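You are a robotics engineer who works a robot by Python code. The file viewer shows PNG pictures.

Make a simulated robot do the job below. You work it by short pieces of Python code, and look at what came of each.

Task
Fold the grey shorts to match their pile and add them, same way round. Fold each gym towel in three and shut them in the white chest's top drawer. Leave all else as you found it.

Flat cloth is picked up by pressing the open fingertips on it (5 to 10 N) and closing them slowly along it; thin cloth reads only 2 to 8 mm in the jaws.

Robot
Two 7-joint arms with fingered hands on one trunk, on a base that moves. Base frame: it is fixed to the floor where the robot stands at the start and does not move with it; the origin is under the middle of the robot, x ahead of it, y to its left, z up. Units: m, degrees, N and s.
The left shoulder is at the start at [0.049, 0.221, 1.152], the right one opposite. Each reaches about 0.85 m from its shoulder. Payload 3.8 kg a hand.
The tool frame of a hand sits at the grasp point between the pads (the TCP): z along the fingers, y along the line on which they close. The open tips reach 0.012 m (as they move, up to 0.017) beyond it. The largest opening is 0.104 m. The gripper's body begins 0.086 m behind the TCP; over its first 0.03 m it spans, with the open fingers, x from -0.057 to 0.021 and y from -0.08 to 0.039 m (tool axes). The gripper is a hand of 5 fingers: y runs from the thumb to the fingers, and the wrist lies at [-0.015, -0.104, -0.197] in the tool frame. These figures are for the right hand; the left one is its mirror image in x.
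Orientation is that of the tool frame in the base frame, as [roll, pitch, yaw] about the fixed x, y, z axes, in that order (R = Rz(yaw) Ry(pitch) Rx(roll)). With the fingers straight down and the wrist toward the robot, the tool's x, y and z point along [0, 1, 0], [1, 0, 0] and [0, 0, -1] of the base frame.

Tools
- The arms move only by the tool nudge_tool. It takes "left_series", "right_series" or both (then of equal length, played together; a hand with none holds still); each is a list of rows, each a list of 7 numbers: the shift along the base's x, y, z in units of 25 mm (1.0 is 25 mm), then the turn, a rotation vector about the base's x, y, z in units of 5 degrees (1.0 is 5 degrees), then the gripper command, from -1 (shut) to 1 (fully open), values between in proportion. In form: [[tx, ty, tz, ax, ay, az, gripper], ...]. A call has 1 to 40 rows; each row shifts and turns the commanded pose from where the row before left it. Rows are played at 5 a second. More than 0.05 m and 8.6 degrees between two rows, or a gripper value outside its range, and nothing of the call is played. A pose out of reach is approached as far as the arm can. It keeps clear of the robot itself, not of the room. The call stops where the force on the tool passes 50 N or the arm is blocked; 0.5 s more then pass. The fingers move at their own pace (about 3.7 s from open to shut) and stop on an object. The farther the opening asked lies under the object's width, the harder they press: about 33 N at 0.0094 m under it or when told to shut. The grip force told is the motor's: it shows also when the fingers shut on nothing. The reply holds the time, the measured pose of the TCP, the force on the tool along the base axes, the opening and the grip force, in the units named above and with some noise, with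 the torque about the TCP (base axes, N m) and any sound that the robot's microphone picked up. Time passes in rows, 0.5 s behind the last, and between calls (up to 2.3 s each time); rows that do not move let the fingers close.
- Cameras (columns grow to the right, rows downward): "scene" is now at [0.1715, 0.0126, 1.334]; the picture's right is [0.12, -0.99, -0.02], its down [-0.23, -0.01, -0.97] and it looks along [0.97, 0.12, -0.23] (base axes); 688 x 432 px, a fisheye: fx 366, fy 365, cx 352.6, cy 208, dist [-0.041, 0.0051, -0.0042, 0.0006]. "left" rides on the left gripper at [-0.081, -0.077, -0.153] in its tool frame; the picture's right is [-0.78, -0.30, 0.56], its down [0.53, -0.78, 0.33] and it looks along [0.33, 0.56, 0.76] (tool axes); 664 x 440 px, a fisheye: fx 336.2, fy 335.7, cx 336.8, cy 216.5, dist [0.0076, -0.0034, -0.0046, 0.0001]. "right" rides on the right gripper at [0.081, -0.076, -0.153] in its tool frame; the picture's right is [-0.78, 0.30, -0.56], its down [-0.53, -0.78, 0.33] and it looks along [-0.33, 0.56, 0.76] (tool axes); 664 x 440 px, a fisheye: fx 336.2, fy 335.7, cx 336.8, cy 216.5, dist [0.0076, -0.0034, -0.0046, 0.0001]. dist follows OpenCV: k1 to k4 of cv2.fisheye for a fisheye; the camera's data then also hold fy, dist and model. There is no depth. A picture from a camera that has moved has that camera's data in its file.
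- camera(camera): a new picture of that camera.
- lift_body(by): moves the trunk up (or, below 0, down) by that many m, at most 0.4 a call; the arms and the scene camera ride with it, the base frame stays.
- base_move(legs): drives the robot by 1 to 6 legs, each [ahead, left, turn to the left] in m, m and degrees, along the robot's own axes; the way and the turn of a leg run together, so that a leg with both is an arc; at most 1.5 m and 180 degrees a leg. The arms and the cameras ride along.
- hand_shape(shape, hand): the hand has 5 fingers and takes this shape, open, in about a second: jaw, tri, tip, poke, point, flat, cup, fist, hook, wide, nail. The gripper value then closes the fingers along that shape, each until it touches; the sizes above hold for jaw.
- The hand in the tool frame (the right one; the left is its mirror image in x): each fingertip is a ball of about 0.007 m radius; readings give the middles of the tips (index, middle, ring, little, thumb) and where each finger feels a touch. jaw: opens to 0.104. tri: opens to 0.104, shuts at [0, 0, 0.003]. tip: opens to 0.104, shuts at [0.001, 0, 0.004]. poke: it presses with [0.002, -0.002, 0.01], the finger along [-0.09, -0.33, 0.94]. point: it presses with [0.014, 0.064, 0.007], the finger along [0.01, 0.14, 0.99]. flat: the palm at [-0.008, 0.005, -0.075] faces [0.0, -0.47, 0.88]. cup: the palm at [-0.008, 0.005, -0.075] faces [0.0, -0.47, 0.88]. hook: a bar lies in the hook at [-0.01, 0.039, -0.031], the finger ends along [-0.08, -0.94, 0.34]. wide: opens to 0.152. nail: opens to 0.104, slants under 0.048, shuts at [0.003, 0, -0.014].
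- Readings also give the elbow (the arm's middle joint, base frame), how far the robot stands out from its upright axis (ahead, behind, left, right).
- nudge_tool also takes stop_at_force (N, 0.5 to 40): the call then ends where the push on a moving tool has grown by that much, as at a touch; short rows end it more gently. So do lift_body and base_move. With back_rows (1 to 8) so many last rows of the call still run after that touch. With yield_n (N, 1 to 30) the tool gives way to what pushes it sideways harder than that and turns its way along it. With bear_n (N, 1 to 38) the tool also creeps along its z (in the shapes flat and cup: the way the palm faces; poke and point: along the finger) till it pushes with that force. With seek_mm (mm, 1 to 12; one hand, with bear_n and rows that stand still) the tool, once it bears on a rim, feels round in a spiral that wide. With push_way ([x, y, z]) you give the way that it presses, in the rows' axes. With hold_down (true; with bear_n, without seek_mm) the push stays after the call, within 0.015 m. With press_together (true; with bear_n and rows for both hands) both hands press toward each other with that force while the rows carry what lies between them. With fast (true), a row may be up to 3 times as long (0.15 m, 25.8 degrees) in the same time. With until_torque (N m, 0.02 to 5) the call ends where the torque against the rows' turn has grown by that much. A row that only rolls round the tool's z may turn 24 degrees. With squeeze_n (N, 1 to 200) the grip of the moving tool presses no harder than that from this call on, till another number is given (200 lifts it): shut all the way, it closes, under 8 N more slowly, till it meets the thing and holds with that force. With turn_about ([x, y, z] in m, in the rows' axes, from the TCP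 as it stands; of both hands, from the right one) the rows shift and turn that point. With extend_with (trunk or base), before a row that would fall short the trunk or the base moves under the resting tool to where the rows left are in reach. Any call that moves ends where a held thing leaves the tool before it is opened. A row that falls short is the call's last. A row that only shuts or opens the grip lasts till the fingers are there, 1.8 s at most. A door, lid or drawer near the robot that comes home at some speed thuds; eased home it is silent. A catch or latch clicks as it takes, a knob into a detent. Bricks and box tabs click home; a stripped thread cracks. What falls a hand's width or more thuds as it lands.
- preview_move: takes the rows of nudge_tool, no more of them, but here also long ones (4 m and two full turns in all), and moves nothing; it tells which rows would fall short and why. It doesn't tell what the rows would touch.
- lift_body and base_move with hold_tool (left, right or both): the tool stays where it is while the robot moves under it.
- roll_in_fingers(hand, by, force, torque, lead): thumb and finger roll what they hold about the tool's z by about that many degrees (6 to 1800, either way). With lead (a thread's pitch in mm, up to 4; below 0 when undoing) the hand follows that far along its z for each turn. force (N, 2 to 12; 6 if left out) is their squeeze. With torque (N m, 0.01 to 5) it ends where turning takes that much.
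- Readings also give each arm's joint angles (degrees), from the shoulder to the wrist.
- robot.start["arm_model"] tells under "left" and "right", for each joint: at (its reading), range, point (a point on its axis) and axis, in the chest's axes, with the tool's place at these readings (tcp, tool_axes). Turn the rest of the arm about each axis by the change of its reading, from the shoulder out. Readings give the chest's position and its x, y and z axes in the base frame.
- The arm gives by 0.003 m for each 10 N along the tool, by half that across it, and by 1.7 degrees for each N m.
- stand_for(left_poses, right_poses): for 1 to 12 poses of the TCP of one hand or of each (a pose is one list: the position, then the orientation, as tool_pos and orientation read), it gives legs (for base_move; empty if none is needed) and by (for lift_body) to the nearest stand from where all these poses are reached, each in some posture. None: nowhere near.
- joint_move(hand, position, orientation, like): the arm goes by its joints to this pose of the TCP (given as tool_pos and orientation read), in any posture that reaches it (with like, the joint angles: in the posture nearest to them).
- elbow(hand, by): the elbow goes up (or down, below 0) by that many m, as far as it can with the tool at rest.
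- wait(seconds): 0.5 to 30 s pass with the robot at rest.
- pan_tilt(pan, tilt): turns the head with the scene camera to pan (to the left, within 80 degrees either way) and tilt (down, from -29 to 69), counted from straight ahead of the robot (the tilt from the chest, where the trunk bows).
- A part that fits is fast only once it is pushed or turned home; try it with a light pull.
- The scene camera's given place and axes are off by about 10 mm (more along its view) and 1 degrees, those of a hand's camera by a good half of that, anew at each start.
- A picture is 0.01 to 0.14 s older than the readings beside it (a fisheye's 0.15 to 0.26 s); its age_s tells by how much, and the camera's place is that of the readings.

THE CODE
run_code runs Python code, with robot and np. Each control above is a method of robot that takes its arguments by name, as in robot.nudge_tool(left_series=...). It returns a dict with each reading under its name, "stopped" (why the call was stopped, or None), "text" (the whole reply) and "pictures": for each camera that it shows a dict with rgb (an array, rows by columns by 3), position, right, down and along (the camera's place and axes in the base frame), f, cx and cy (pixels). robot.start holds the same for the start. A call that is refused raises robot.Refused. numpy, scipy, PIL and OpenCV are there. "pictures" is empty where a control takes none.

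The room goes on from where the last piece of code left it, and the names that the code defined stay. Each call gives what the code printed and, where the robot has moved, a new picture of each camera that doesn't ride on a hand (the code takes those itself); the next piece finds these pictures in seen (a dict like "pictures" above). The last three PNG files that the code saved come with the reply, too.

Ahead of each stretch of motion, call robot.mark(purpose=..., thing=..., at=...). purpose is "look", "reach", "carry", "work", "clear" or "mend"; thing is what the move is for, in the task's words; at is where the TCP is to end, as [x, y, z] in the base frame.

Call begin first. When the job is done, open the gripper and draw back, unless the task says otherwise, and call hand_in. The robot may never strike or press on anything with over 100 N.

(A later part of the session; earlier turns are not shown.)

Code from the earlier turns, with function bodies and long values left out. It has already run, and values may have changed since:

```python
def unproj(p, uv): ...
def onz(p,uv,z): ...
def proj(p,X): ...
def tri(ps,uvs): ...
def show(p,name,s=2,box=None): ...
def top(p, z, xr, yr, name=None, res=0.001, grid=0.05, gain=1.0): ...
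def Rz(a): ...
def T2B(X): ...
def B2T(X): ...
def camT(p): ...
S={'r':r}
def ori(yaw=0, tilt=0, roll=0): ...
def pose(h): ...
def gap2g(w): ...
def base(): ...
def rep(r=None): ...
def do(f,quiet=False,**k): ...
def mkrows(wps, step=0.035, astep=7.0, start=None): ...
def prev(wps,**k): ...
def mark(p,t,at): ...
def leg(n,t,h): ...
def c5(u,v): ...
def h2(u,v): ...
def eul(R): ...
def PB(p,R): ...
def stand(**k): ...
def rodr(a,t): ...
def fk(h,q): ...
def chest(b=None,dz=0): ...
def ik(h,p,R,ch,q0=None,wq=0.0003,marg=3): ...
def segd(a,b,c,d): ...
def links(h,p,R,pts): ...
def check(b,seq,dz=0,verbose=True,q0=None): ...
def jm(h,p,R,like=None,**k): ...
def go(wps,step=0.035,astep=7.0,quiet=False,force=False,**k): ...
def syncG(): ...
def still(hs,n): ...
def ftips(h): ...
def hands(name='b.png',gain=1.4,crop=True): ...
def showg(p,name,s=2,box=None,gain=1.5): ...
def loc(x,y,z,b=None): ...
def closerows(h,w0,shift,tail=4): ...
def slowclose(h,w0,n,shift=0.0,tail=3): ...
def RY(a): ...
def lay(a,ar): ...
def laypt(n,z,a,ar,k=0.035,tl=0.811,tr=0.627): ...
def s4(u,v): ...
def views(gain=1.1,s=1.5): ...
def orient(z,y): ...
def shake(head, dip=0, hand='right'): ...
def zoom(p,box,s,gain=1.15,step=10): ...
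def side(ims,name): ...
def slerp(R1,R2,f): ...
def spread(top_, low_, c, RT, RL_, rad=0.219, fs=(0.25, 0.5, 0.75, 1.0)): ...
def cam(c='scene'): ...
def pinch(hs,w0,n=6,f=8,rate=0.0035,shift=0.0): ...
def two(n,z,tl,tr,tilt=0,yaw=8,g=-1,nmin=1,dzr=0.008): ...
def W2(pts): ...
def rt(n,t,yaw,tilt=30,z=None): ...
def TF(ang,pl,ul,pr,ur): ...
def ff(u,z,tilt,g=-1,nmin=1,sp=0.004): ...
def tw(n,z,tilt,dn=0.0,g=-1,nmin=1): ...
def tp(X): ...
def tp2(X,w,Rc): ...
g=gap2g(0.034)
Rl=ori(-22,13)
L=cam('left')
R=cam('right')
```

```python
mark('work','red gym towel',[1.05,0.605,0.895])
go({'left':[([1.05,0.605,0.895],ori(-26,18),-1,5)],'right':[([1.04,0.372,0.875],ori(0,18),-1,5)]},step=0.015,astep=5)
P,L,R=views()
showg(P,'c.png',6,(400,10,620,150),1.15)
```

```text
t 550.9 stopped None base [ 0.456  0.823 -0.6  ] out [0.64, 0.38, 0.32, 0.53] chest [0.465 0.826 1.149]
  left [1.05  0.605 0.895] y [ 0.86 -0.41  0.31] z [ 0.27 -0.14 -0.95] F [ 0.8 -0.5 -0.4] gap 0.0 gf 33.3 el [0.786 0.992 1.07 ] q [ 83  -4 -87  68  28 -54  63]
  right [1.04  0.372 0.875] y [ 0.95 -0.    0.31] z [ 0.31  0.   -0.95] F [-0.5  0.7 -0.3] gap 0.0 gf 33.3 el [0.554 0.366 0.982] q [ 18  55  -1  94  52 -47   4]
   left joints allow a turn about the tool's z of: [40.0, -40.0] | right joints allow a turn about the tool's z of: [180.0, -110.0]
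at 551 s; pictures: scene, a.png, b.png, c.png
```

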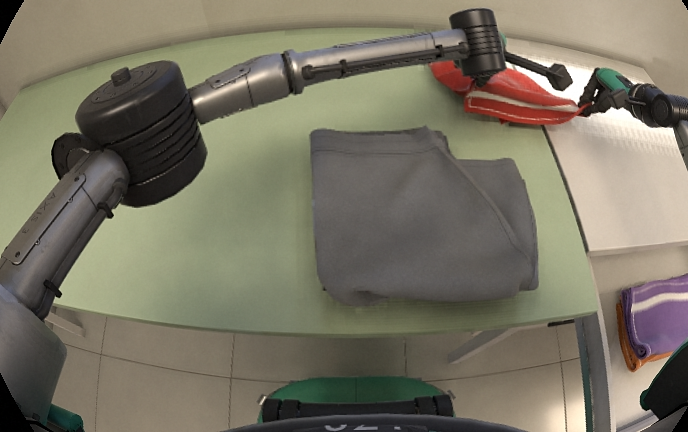

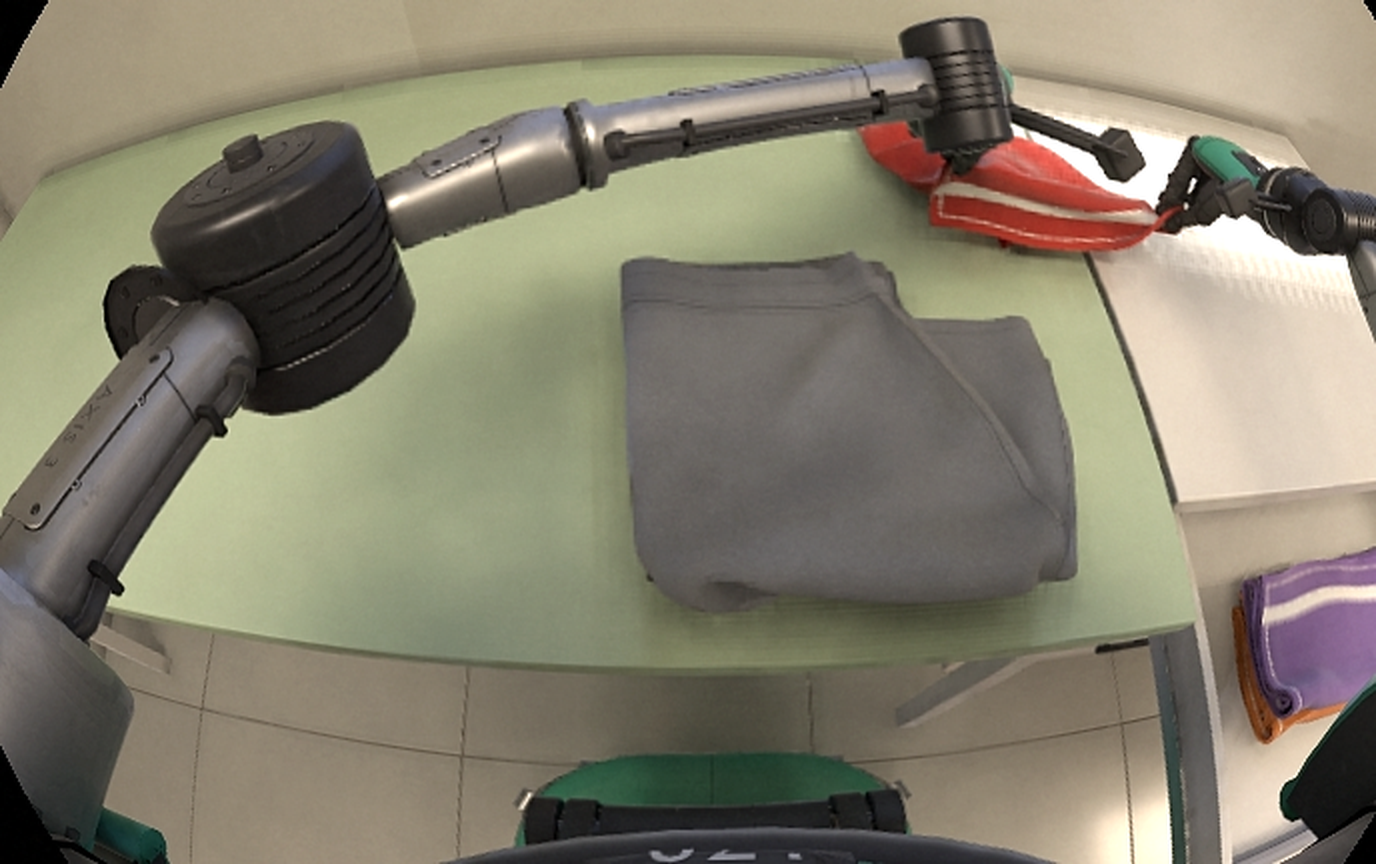

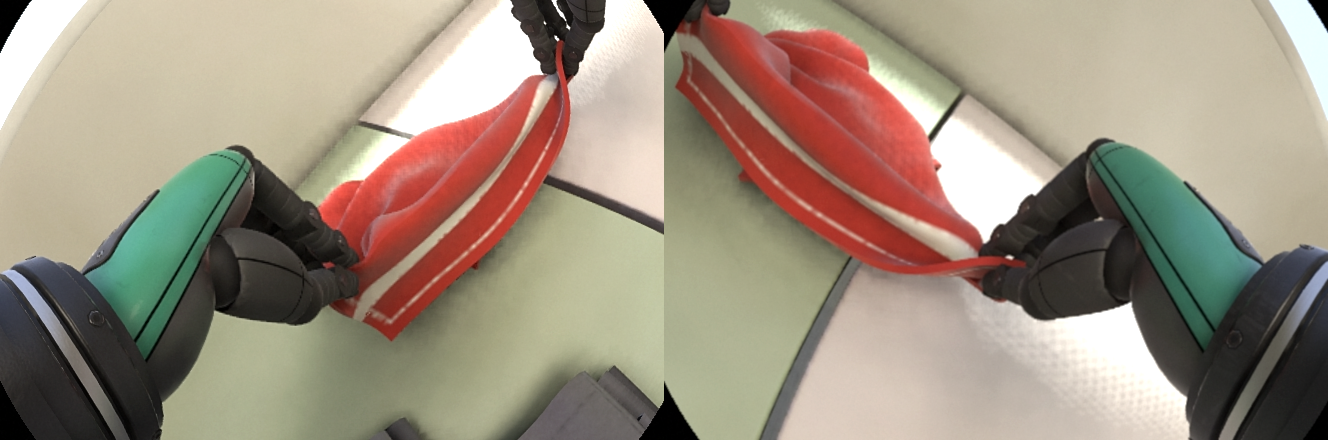

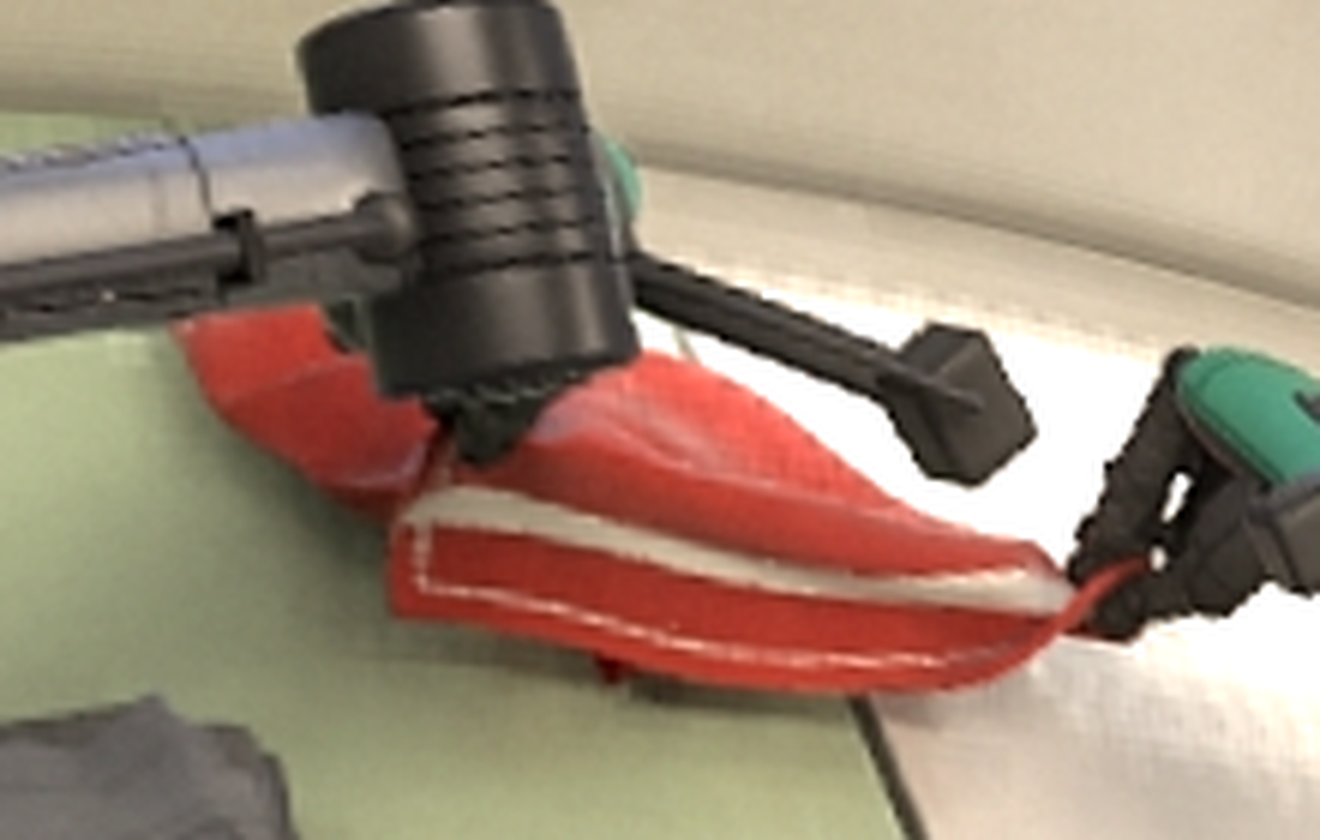

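```python
print('B',tri([L,R],[(391,339),(13,88)]),tri([L,P],[(391,339),(400+393/6,10+615/6)]))
w={'left':[([1.052,0.607,0.862],ori(-26,16),-1,3),([1.085,0.607,0.835],ori(-26,14),-1,4)],'right':[([1.04,0.374,0.86],ori(0,18),-1,3),([1.05,0.374,0.842],ori(0,18),-1,4)]}
go(w,step=0.015,astep=5)
P,L,R=views()
showg(P,'c.png',6,(400,10,620,150),1.15)
```

```text
B (array([1.051, 0.617, 0.826]), [7.769989360689514, 7.988492003606414]) (array([1.046, 0.619, 0.831]), [8.036248045854398, 3.16403684387049])
t 553.6 stopped None base [ 0.456  0.823 -0.6  ] out [0.68, 0.38, 0.32, 0.52] chest [0.465 0.826 1.15 ]
  left [1.085 0.608 0.834] y [ 0.87 -0.43  0.25] z [ 0.22 -0.11 -0.97] F [ 0.5 -0.4  0.2] gap 0.0 gf 33.2 el [0.771 0.954 1.053] q [ 79 -12 -87  46  32 -43  53]
  right [1.049 0.374 0.842] y [0.95 0.   0.31] z [ 0.31 -0.   -0.95] F [ 0.   0.5 -0.6] gap 0.0 gf 33.1 el [0.561 0.377 0.97 ] q [ 19  52  -4  90  50 -43   2]
   left joints allow a turn about the tool's z of: [20.0, -20.0] | right joints allow a turn about the tool's z of: [170.0, -100.0]
at 554 s; pictures: scene, a.png, b.png, c.png
```

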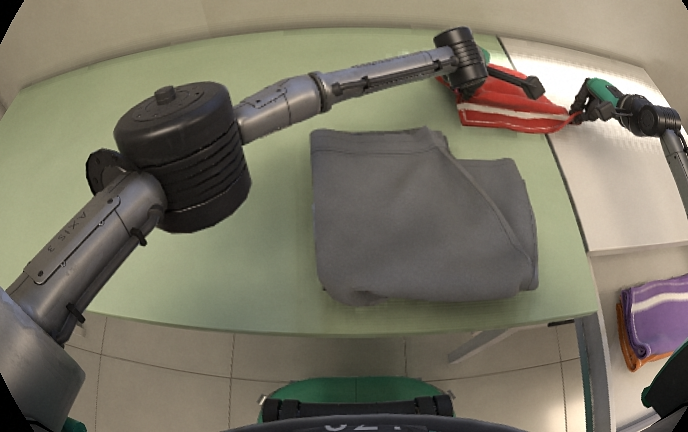

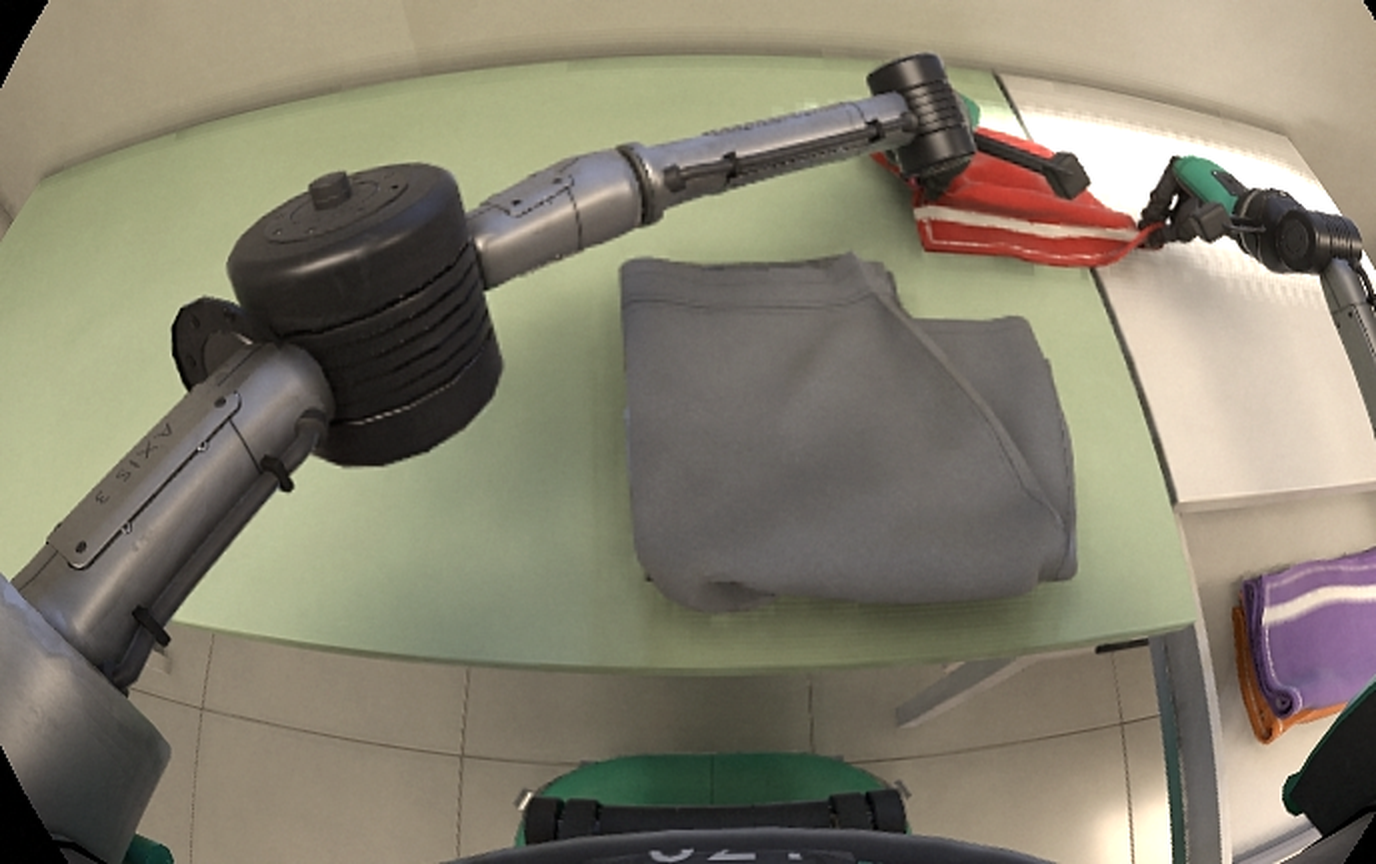

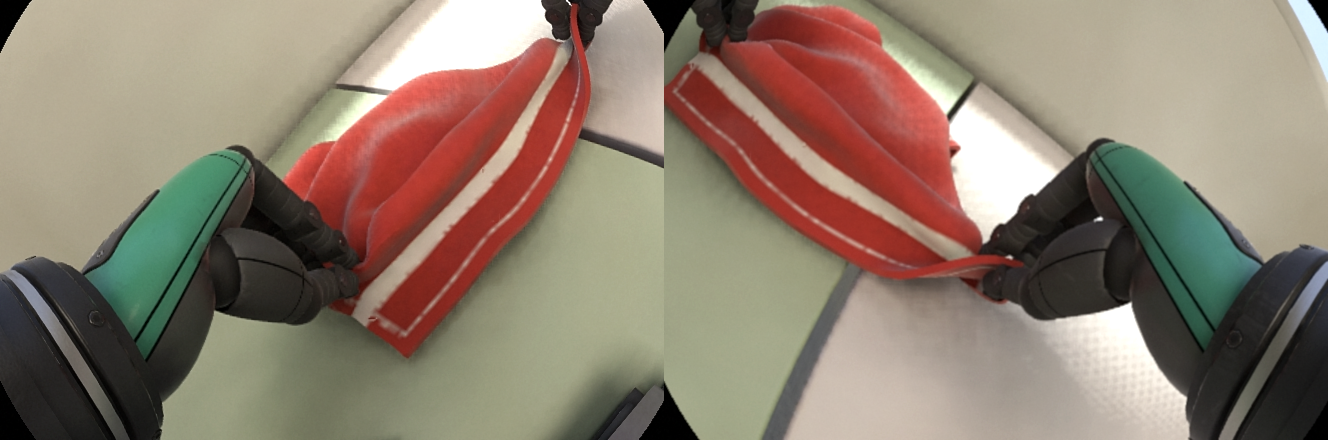

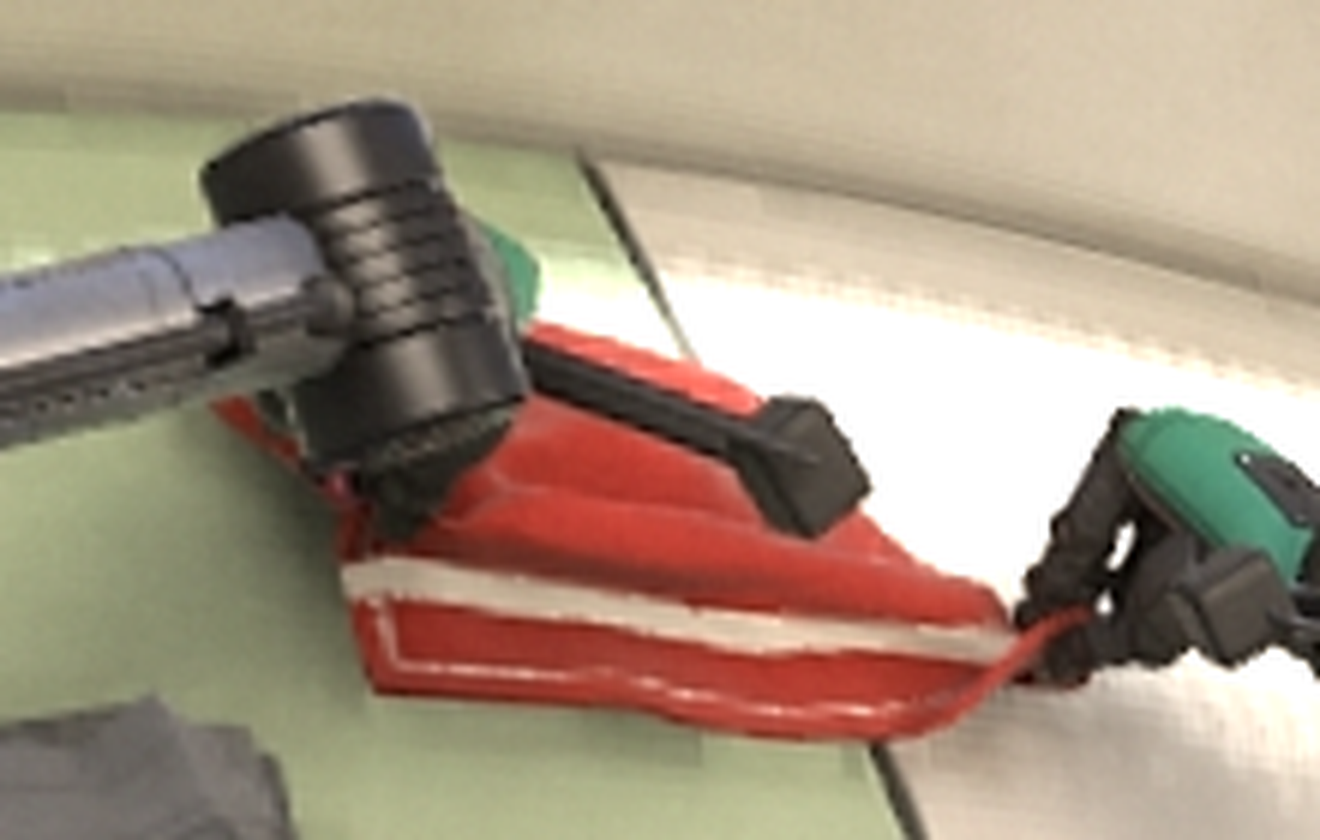

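```python
B=onz(L,[(409,357),(440,322),(367,329)],0.802); print(B)
g=gap2g(0.046); Rl=ori(-18,9)
mark('reach','red gym towel',B[0]+[0.012,-0.024,0.008])
go({'left':[([1.088,0.607,0.826],ori(-26,14),-1,2),([1.084,0.608,0.832],ori(-26,13),gap2g(0.025),5),([1.07,0.607,0.855],ori(-22,11),g,3),([1.042,0.602,0.848],Rl,g,2)]},step=0.015,astep=5)
L=cam('left'); print(ftips('left'))
top(L,0.802,(0.96,1.16),(0.48,0.70),'a.png',res=0.0003,grid=0.02,gain=1.1)
showg(L,'c.png',4,(270,170,520,400),1.2)
```

```text
[[1.035 0.615 0.802]
 [1.035 0.59  0.802]
 [1.069 0.621 0.802]]
t 556.7 stopped None base [ 0.456  0.823 -0.6  ] out [0.66, 0.38, 0.32, 0.52] chest [0.465 0.826 1.15 ]
  left [1.042 0.602 0.849] y [ 0.94 -0.3   0.15] z [ 0.14 -0.04 -0.99] F [ 0.3 -0.4 -0.4] gap 0.0446 gf 0.1 el [0.772 0.949 1.063] q [ 81 -13 -87  54  32 -60  63]
  right [1.049 0.374 0.842] y [0.95 0.   0.31] z [ 0.31 -0.   -0.95] F [-0.1  0.3 -0.3] gap 0.0 gf 33.0 el [0.561 0.377 0.97 ] q [ 19  52  -4  90  50 -43   2]
   left joints allow a turn about the tool's z of: [60.0, -20.0]
[[1.069 0.587 0.849]
 [1.074 0.603 0.85 ]
 [1.079 0.619 0.852]
 [1.084 0.633 0.865]
 [1.013 0.612 0.841]]
at 557 s; pictures: scene, a.png, c.png
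```

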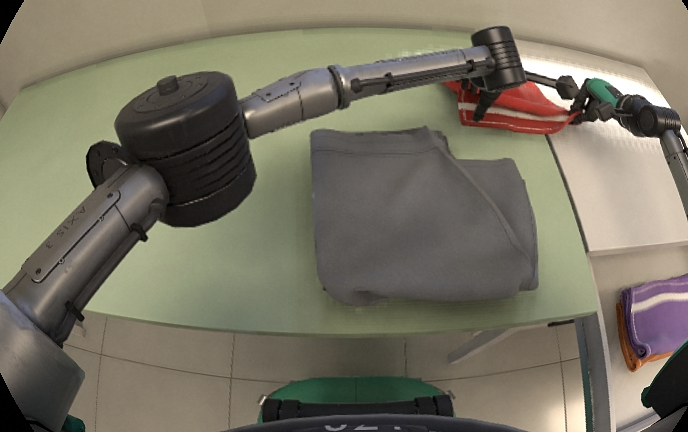

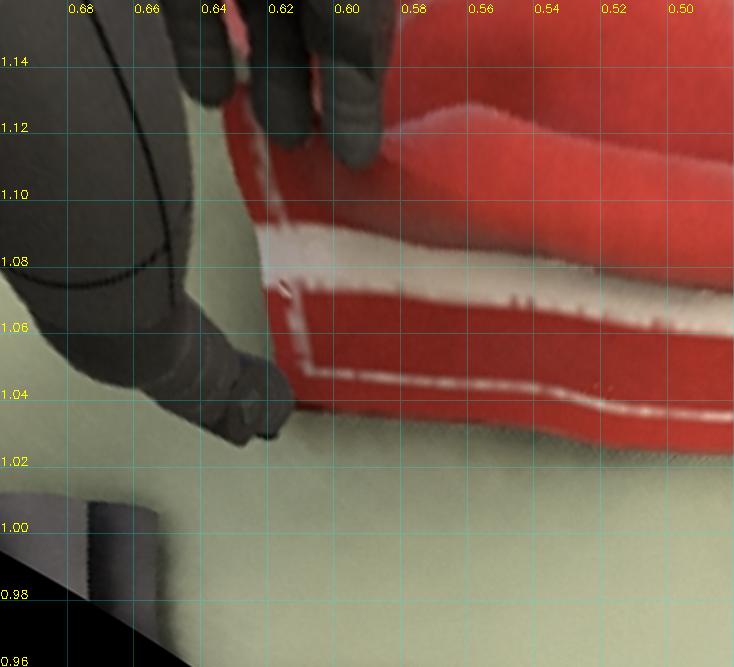

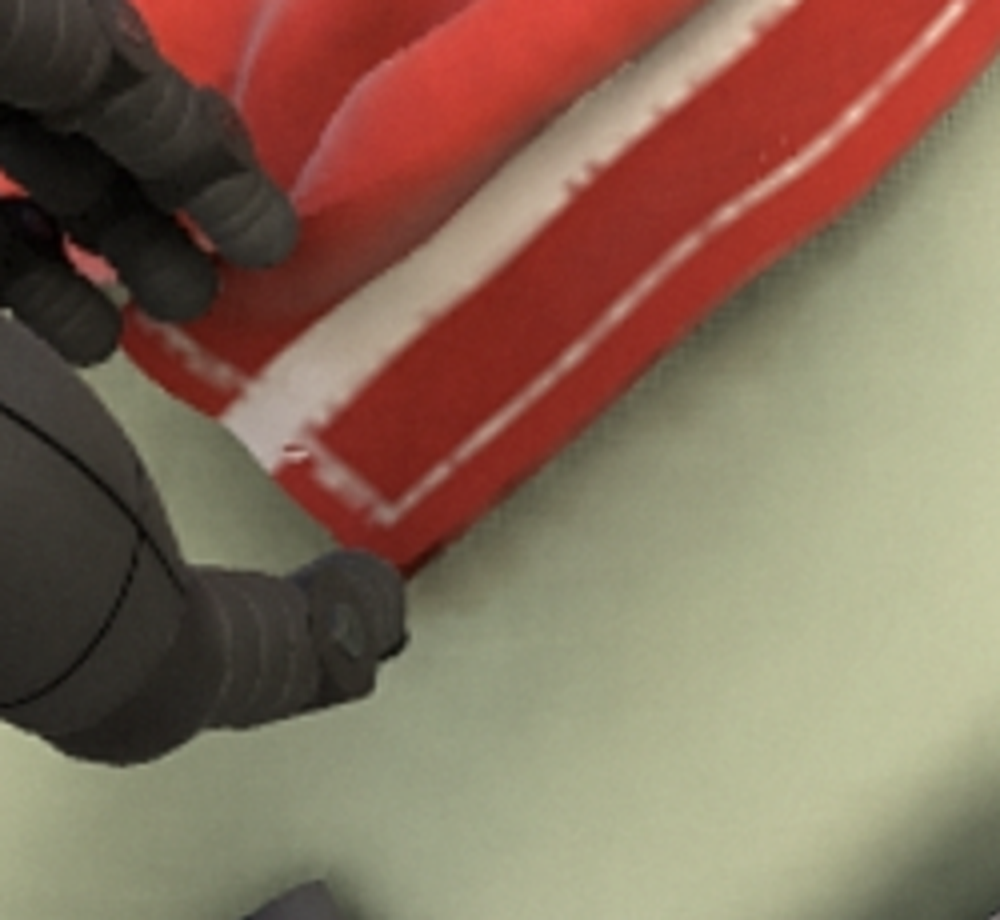

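```python
Rl=ori(-18,8.5)
go({'left':[([1.051,0.592,0.818],Rl,g,3)]},step=0.015,astep=5,quiet=True)
pinch(['left'],0.046,shift=0.3)
R=cam('right'); side([zoom(R,(0,10,180,190),4)],'a.png')
```

```text
[]
t 563.6 stopped None base [ 0.456  0.823 -0.6  ] out [0.66, 0.38, 0.32, 0.52] chest [0.464 0.826 1.15 ]
  left [1.058 0.589 0.812] y [ 0.94 -0.31  0.16] z [ 0.15 -0.05 -0.99] F [-1.4 -1.4  7.9] gap 0.0106 gf 33.3 el [0.751 0.911 1.053] q [ 78 -21 -87  37  32 -50  59]
  right [1.049 0.375 0.843] y [0.95 0.   0.31] z [ 0.31 -0.   -0.95] F [ 0.3  0.9 -0.1] gap 0.0 gf 32.5 el [0.561 0.377 0.97 ] q [ 19  52  -4  90  50 -43   2]
   left joints allow a turn about the tool's z of: [30.0, 0.0]
left z [0.811] y: index 0.0108 mid 0.0135 thumb 0.0
at 564 s; pictures: scene, c.png, a.png
```

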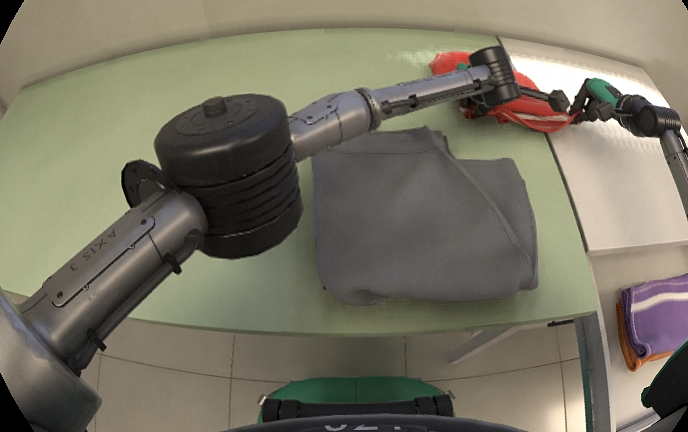

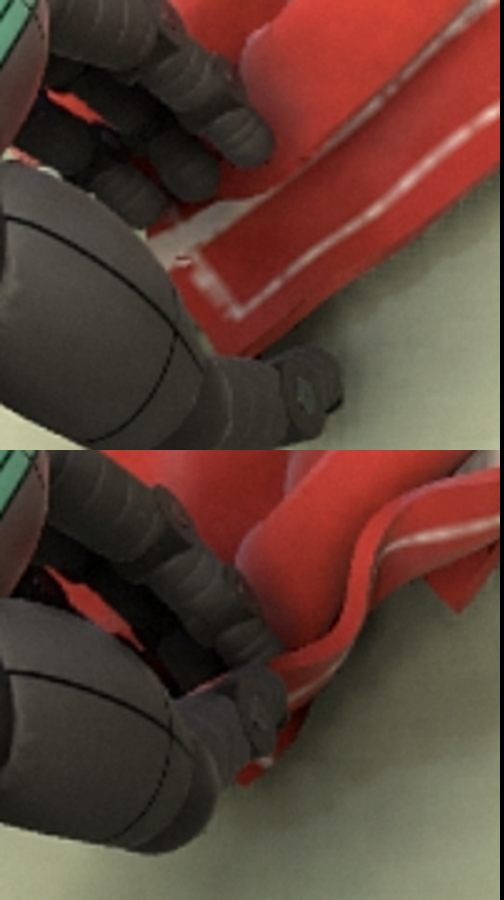

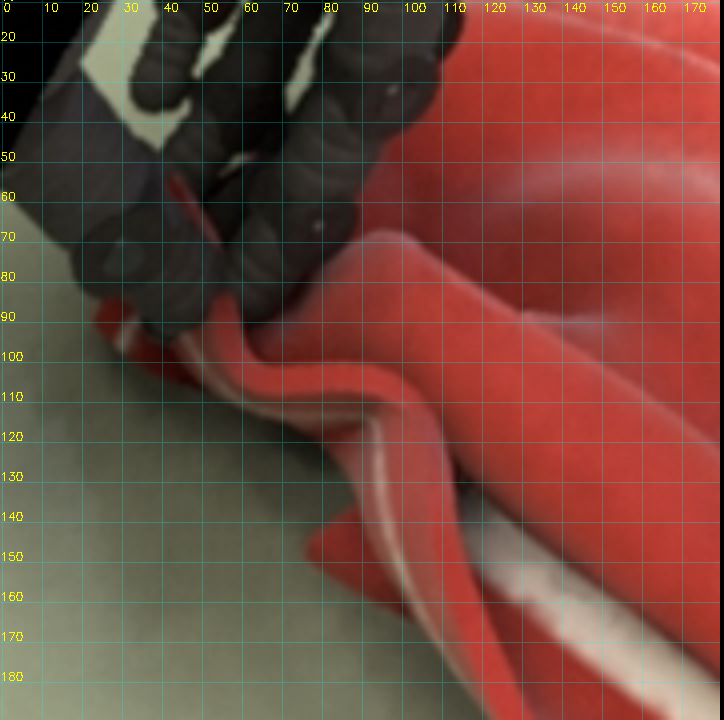

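```python
mark('work','red gym towel',[1.04,0.61,0.93])
go({'left':[([1.055,0.60,0.86],ori(-20,12),-1,3),([1.04,0.615,0.93],ori(-18,18),-1,3)],'right':[([1.047,0.378,0.87],ori(2,18),-1,3),([1.04,0.385,0.938],ori(6,20),-1,3)]},step=0.022,astep=5)
P,L,R=views()
side([zoom(L,(270,190,450,370),4),zoom(R,(0,0,180,180),4)],'c.png')
```

```text
t 566.0 stopped None base [ 0.456  0.823 -0.6  ] out [0.63, 0.38, 0.32, 0.54] chest [0.464 0.826 1.15 ]
  left [1.04  0.617 0.925] y [ 0.91 -0.29  0.31] z [ 0.29 -0.09 -0.95] F [-0.  -0.5 -0.5] gap 0.0036 gf 33.0 el [0.789 0.991 1.086] q [ 86  -4 -87  72  27 -66  71]
  right [1.04  0.384 0.938] y [0.93 0.1  0.34] z [ 0.34  0.03 -0.94] F [-0.1  0.7  0. ] gap 0.0 gf 33.6 el [0.559 0.353 1.005] q [ 21  59   1  97  62 -50  -2]
   left joints allow a turn about the tool's z of: [90.0, -40.0] | right joints allow a turn about the tool's z of: [210.0, -120.0]
at 566 s; pictures: scene, a.png, b.png, c.png
```

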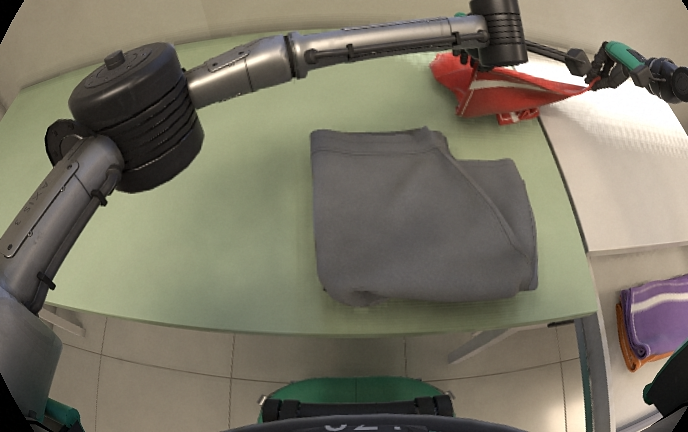

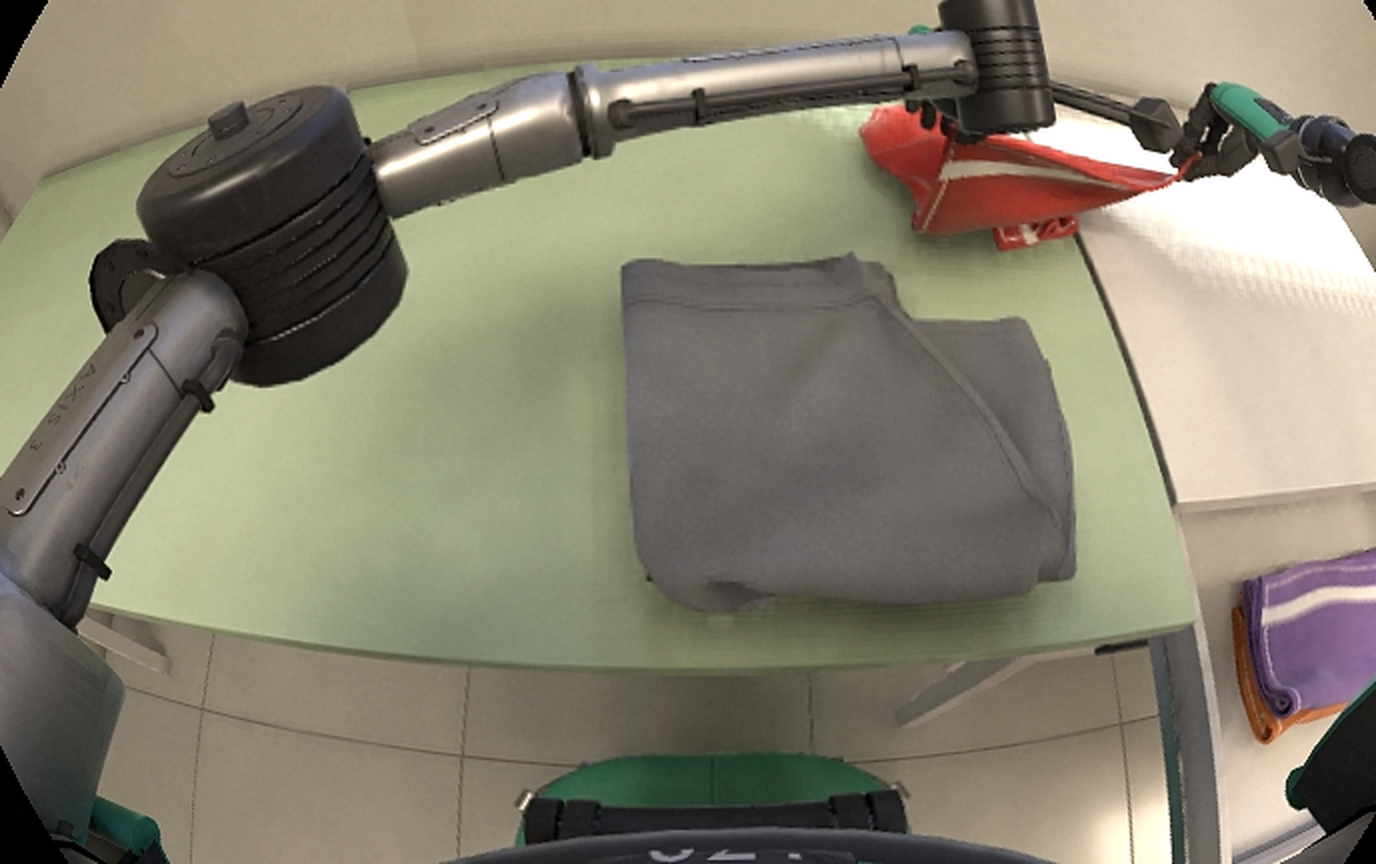

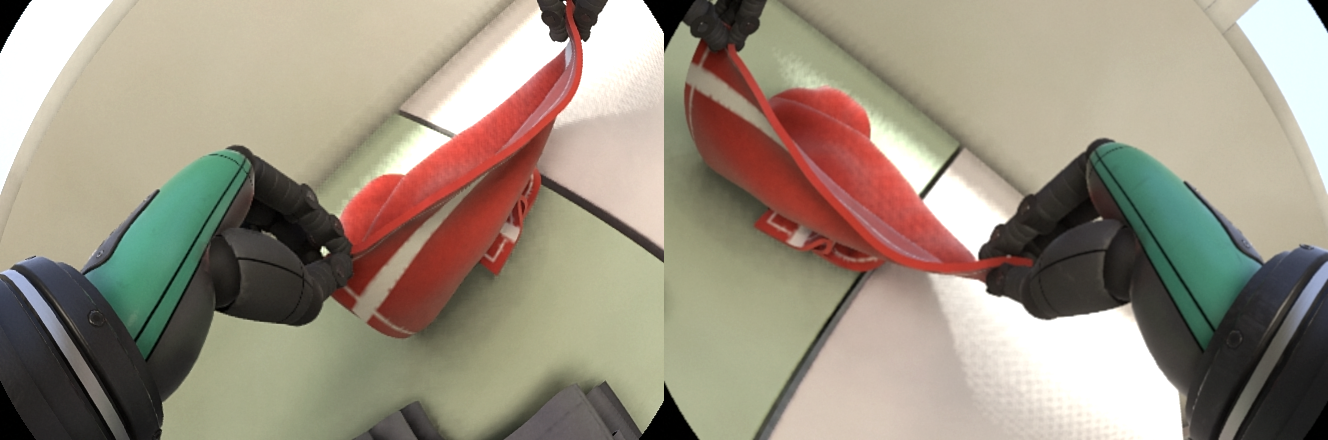

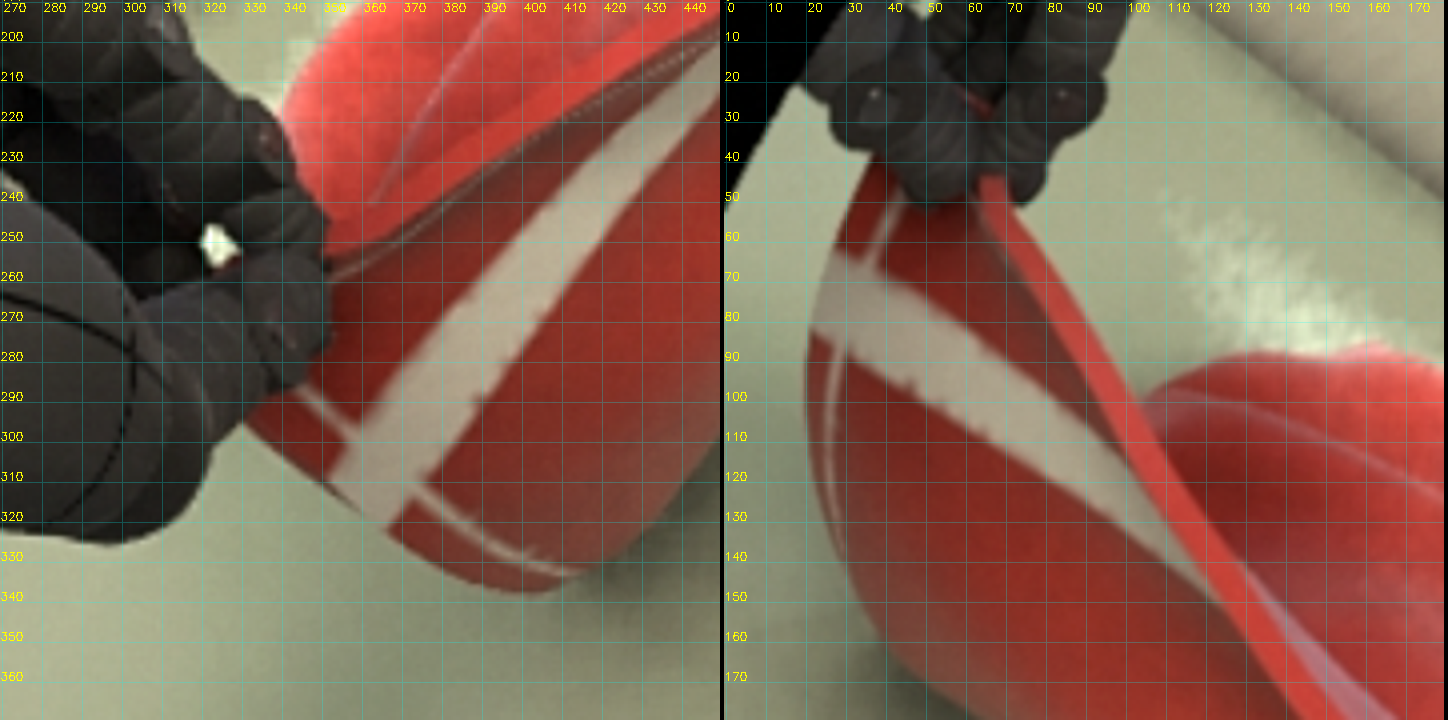

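```python
mark('carry','red gym towel',[0.62,1.397,1.38])
do('lift_body',by=0.22)
w={'left':[([1.04,0.63,1.26],ori(-16,26),-1),([1.035,0.66,1.385],ori(-14,35),-1)],'right':[([1.04,0.396,1.27],ori(8,27),-1),([1.035,0.426,1.393],ori(8,35),-1)]}
go(w,step=0.03)
P,L,R=views()
```

```text
t 569.6 stopped None base [ 0.456  0.823 -0.6  ] out [0.64, 0.38, 0.32, 0.52] chest [0.424 0.827 1.372]
  left [1.041 0.616 1.144] y [ 0.91 -0.29  0.3 ] z [ 0.28 -0.09 -0.95] F [ 0.7 -0.4 -0.3] gap 0.0036 gf 32.9 el [0.707 0.943 1.24 ] q [ 58 -15 -55  59   3 -63  44]
  right [1.04  0.384 1.155] y [0.93 0.1  0.35] z [ 0.35  0.03 -0.94] F [ 0.   0.6 -0.3] gap 0.0 gf 33.3 el [0.558 0.374 1.221] q [ 25  52  -6  87  59 -51  -7]
t 572.1 stopped None base [ 0.456  0.823 -0.6  ] out [0.62, 0.38, 0.32, 0.53] chest [0.423 0.827 1.375]
  left [1.034 0.66  1.386] y [ 0.79 -0.2   0.58] z [ 0.56 -0.14 -0.82] F [ 0.8 -0.5 -0.6] gap 0.0033 gf 32.7 el [0.759 1.024 1.388] q [ 91   2 -72  81  23 -74  65]
  right [1.036 0.426 1.394] y [0.81 0.11 0.57] z [ 0.56  0.08 -0.82] F [ 0.2 -0.  -0.2] gap 0.0 gf 33.1 el [0.596 0.365 1.278] q [ 45  55  -5  96  60 -63   2]
   left joints allow a turn about the tool's z of: [100.0, -60.0] | right joints allow a turn about the tool's z of: [100.0, -100.0]
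at 573 s; pictures: scene, a.png, b.png
```

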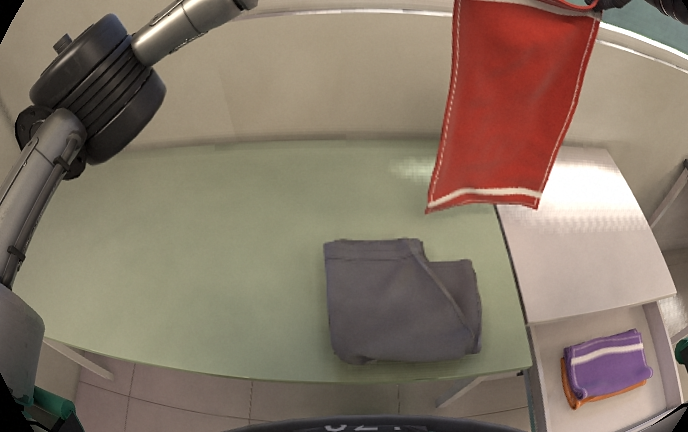

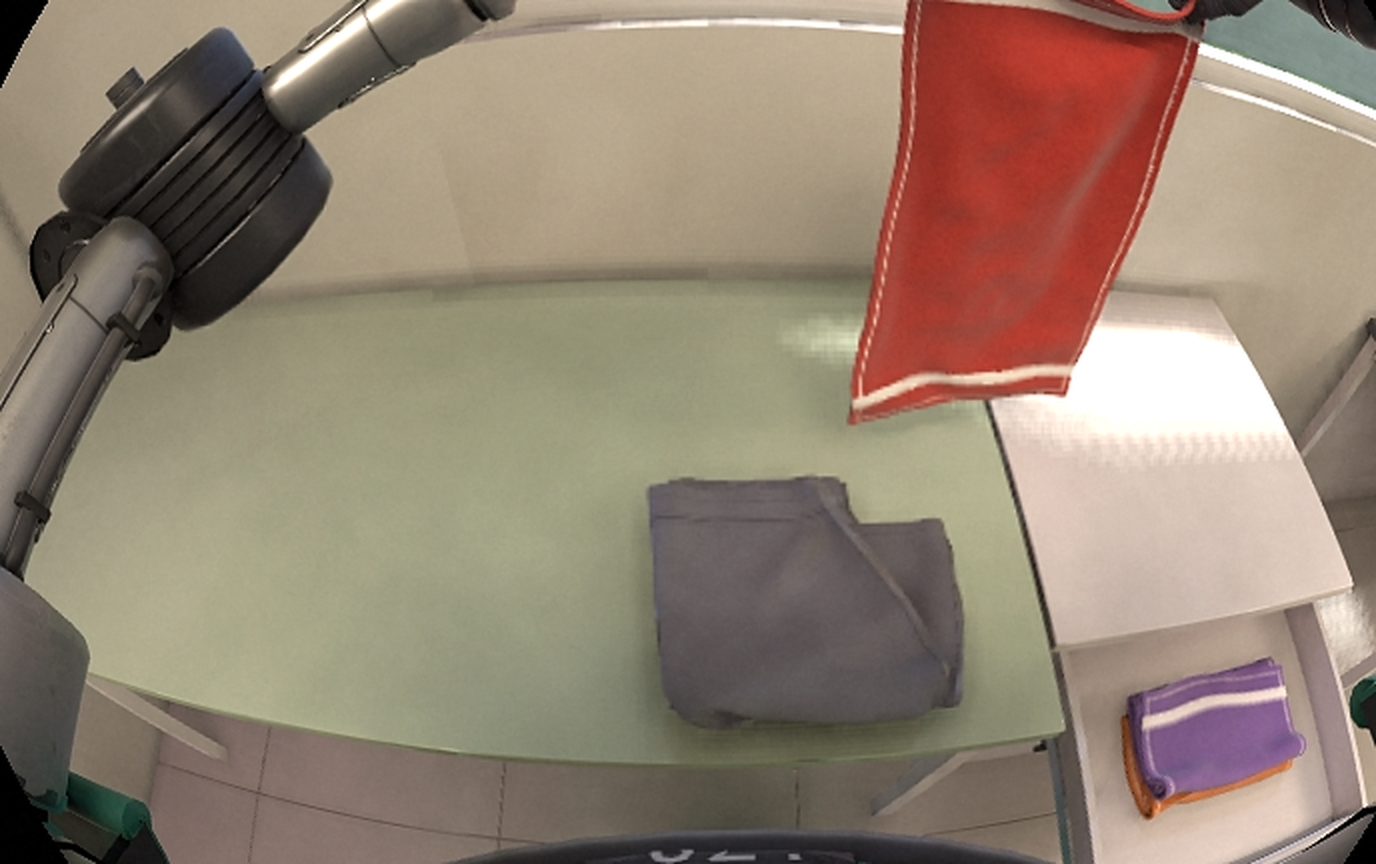

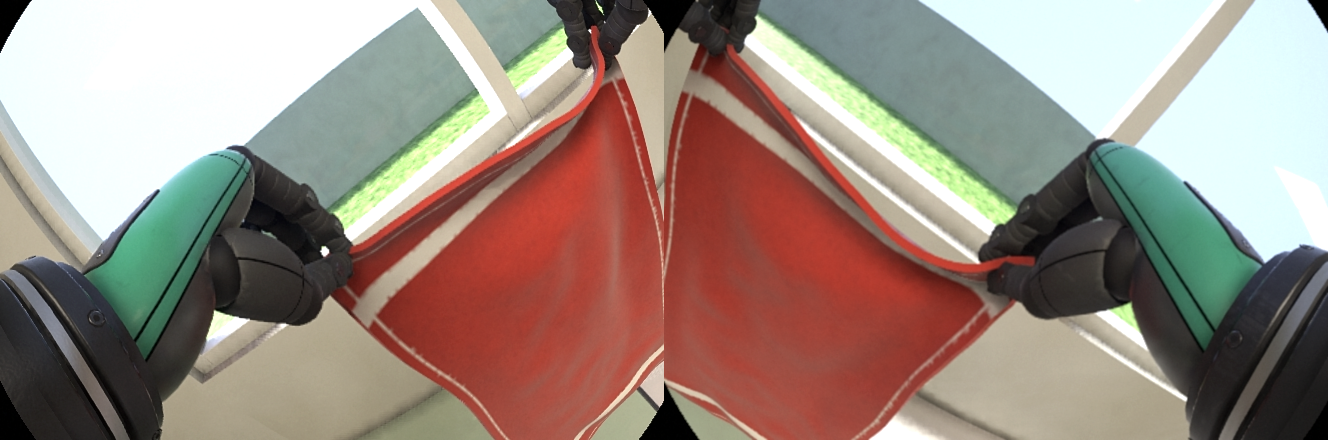

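```python
go(W2([two(1.02,1.38,0.94,0.706,tilt=34)]),step=0.035,quiet=True)
do('base_move',legs=[leg(0.06,1.28,0)])
P,L,R=views()
```

```text
t 582.9 stopped None base [0.063 1.273 0.7  ] out [0.6, 0.38, 0.5, 0.43] chest [0.031 1.275 1.376]
  left [0.624 1.408 1.38 ] y [ 0.82 -0.09  0.56] z [ 0.56 -0.06 -0.83] F [ 0.5 -0.3 -0.5] gap 0.0033 gf 33.1 el [0.274 1.704 1.358] q [ 81  49 -61 116  36 -70  57]
  right [0.631 1.175 1.389] y [0.81 0.14 0.56] z [ 0.55  0.1  -0.83] F [-0.1  0.5 -0.5] gap 0.0 gf 33.3 el [0.314 0.925 1.263] q [ 59  30 -32 114  24 -81  35]
at 583 s; pictures: scene, a.png, b.png
```

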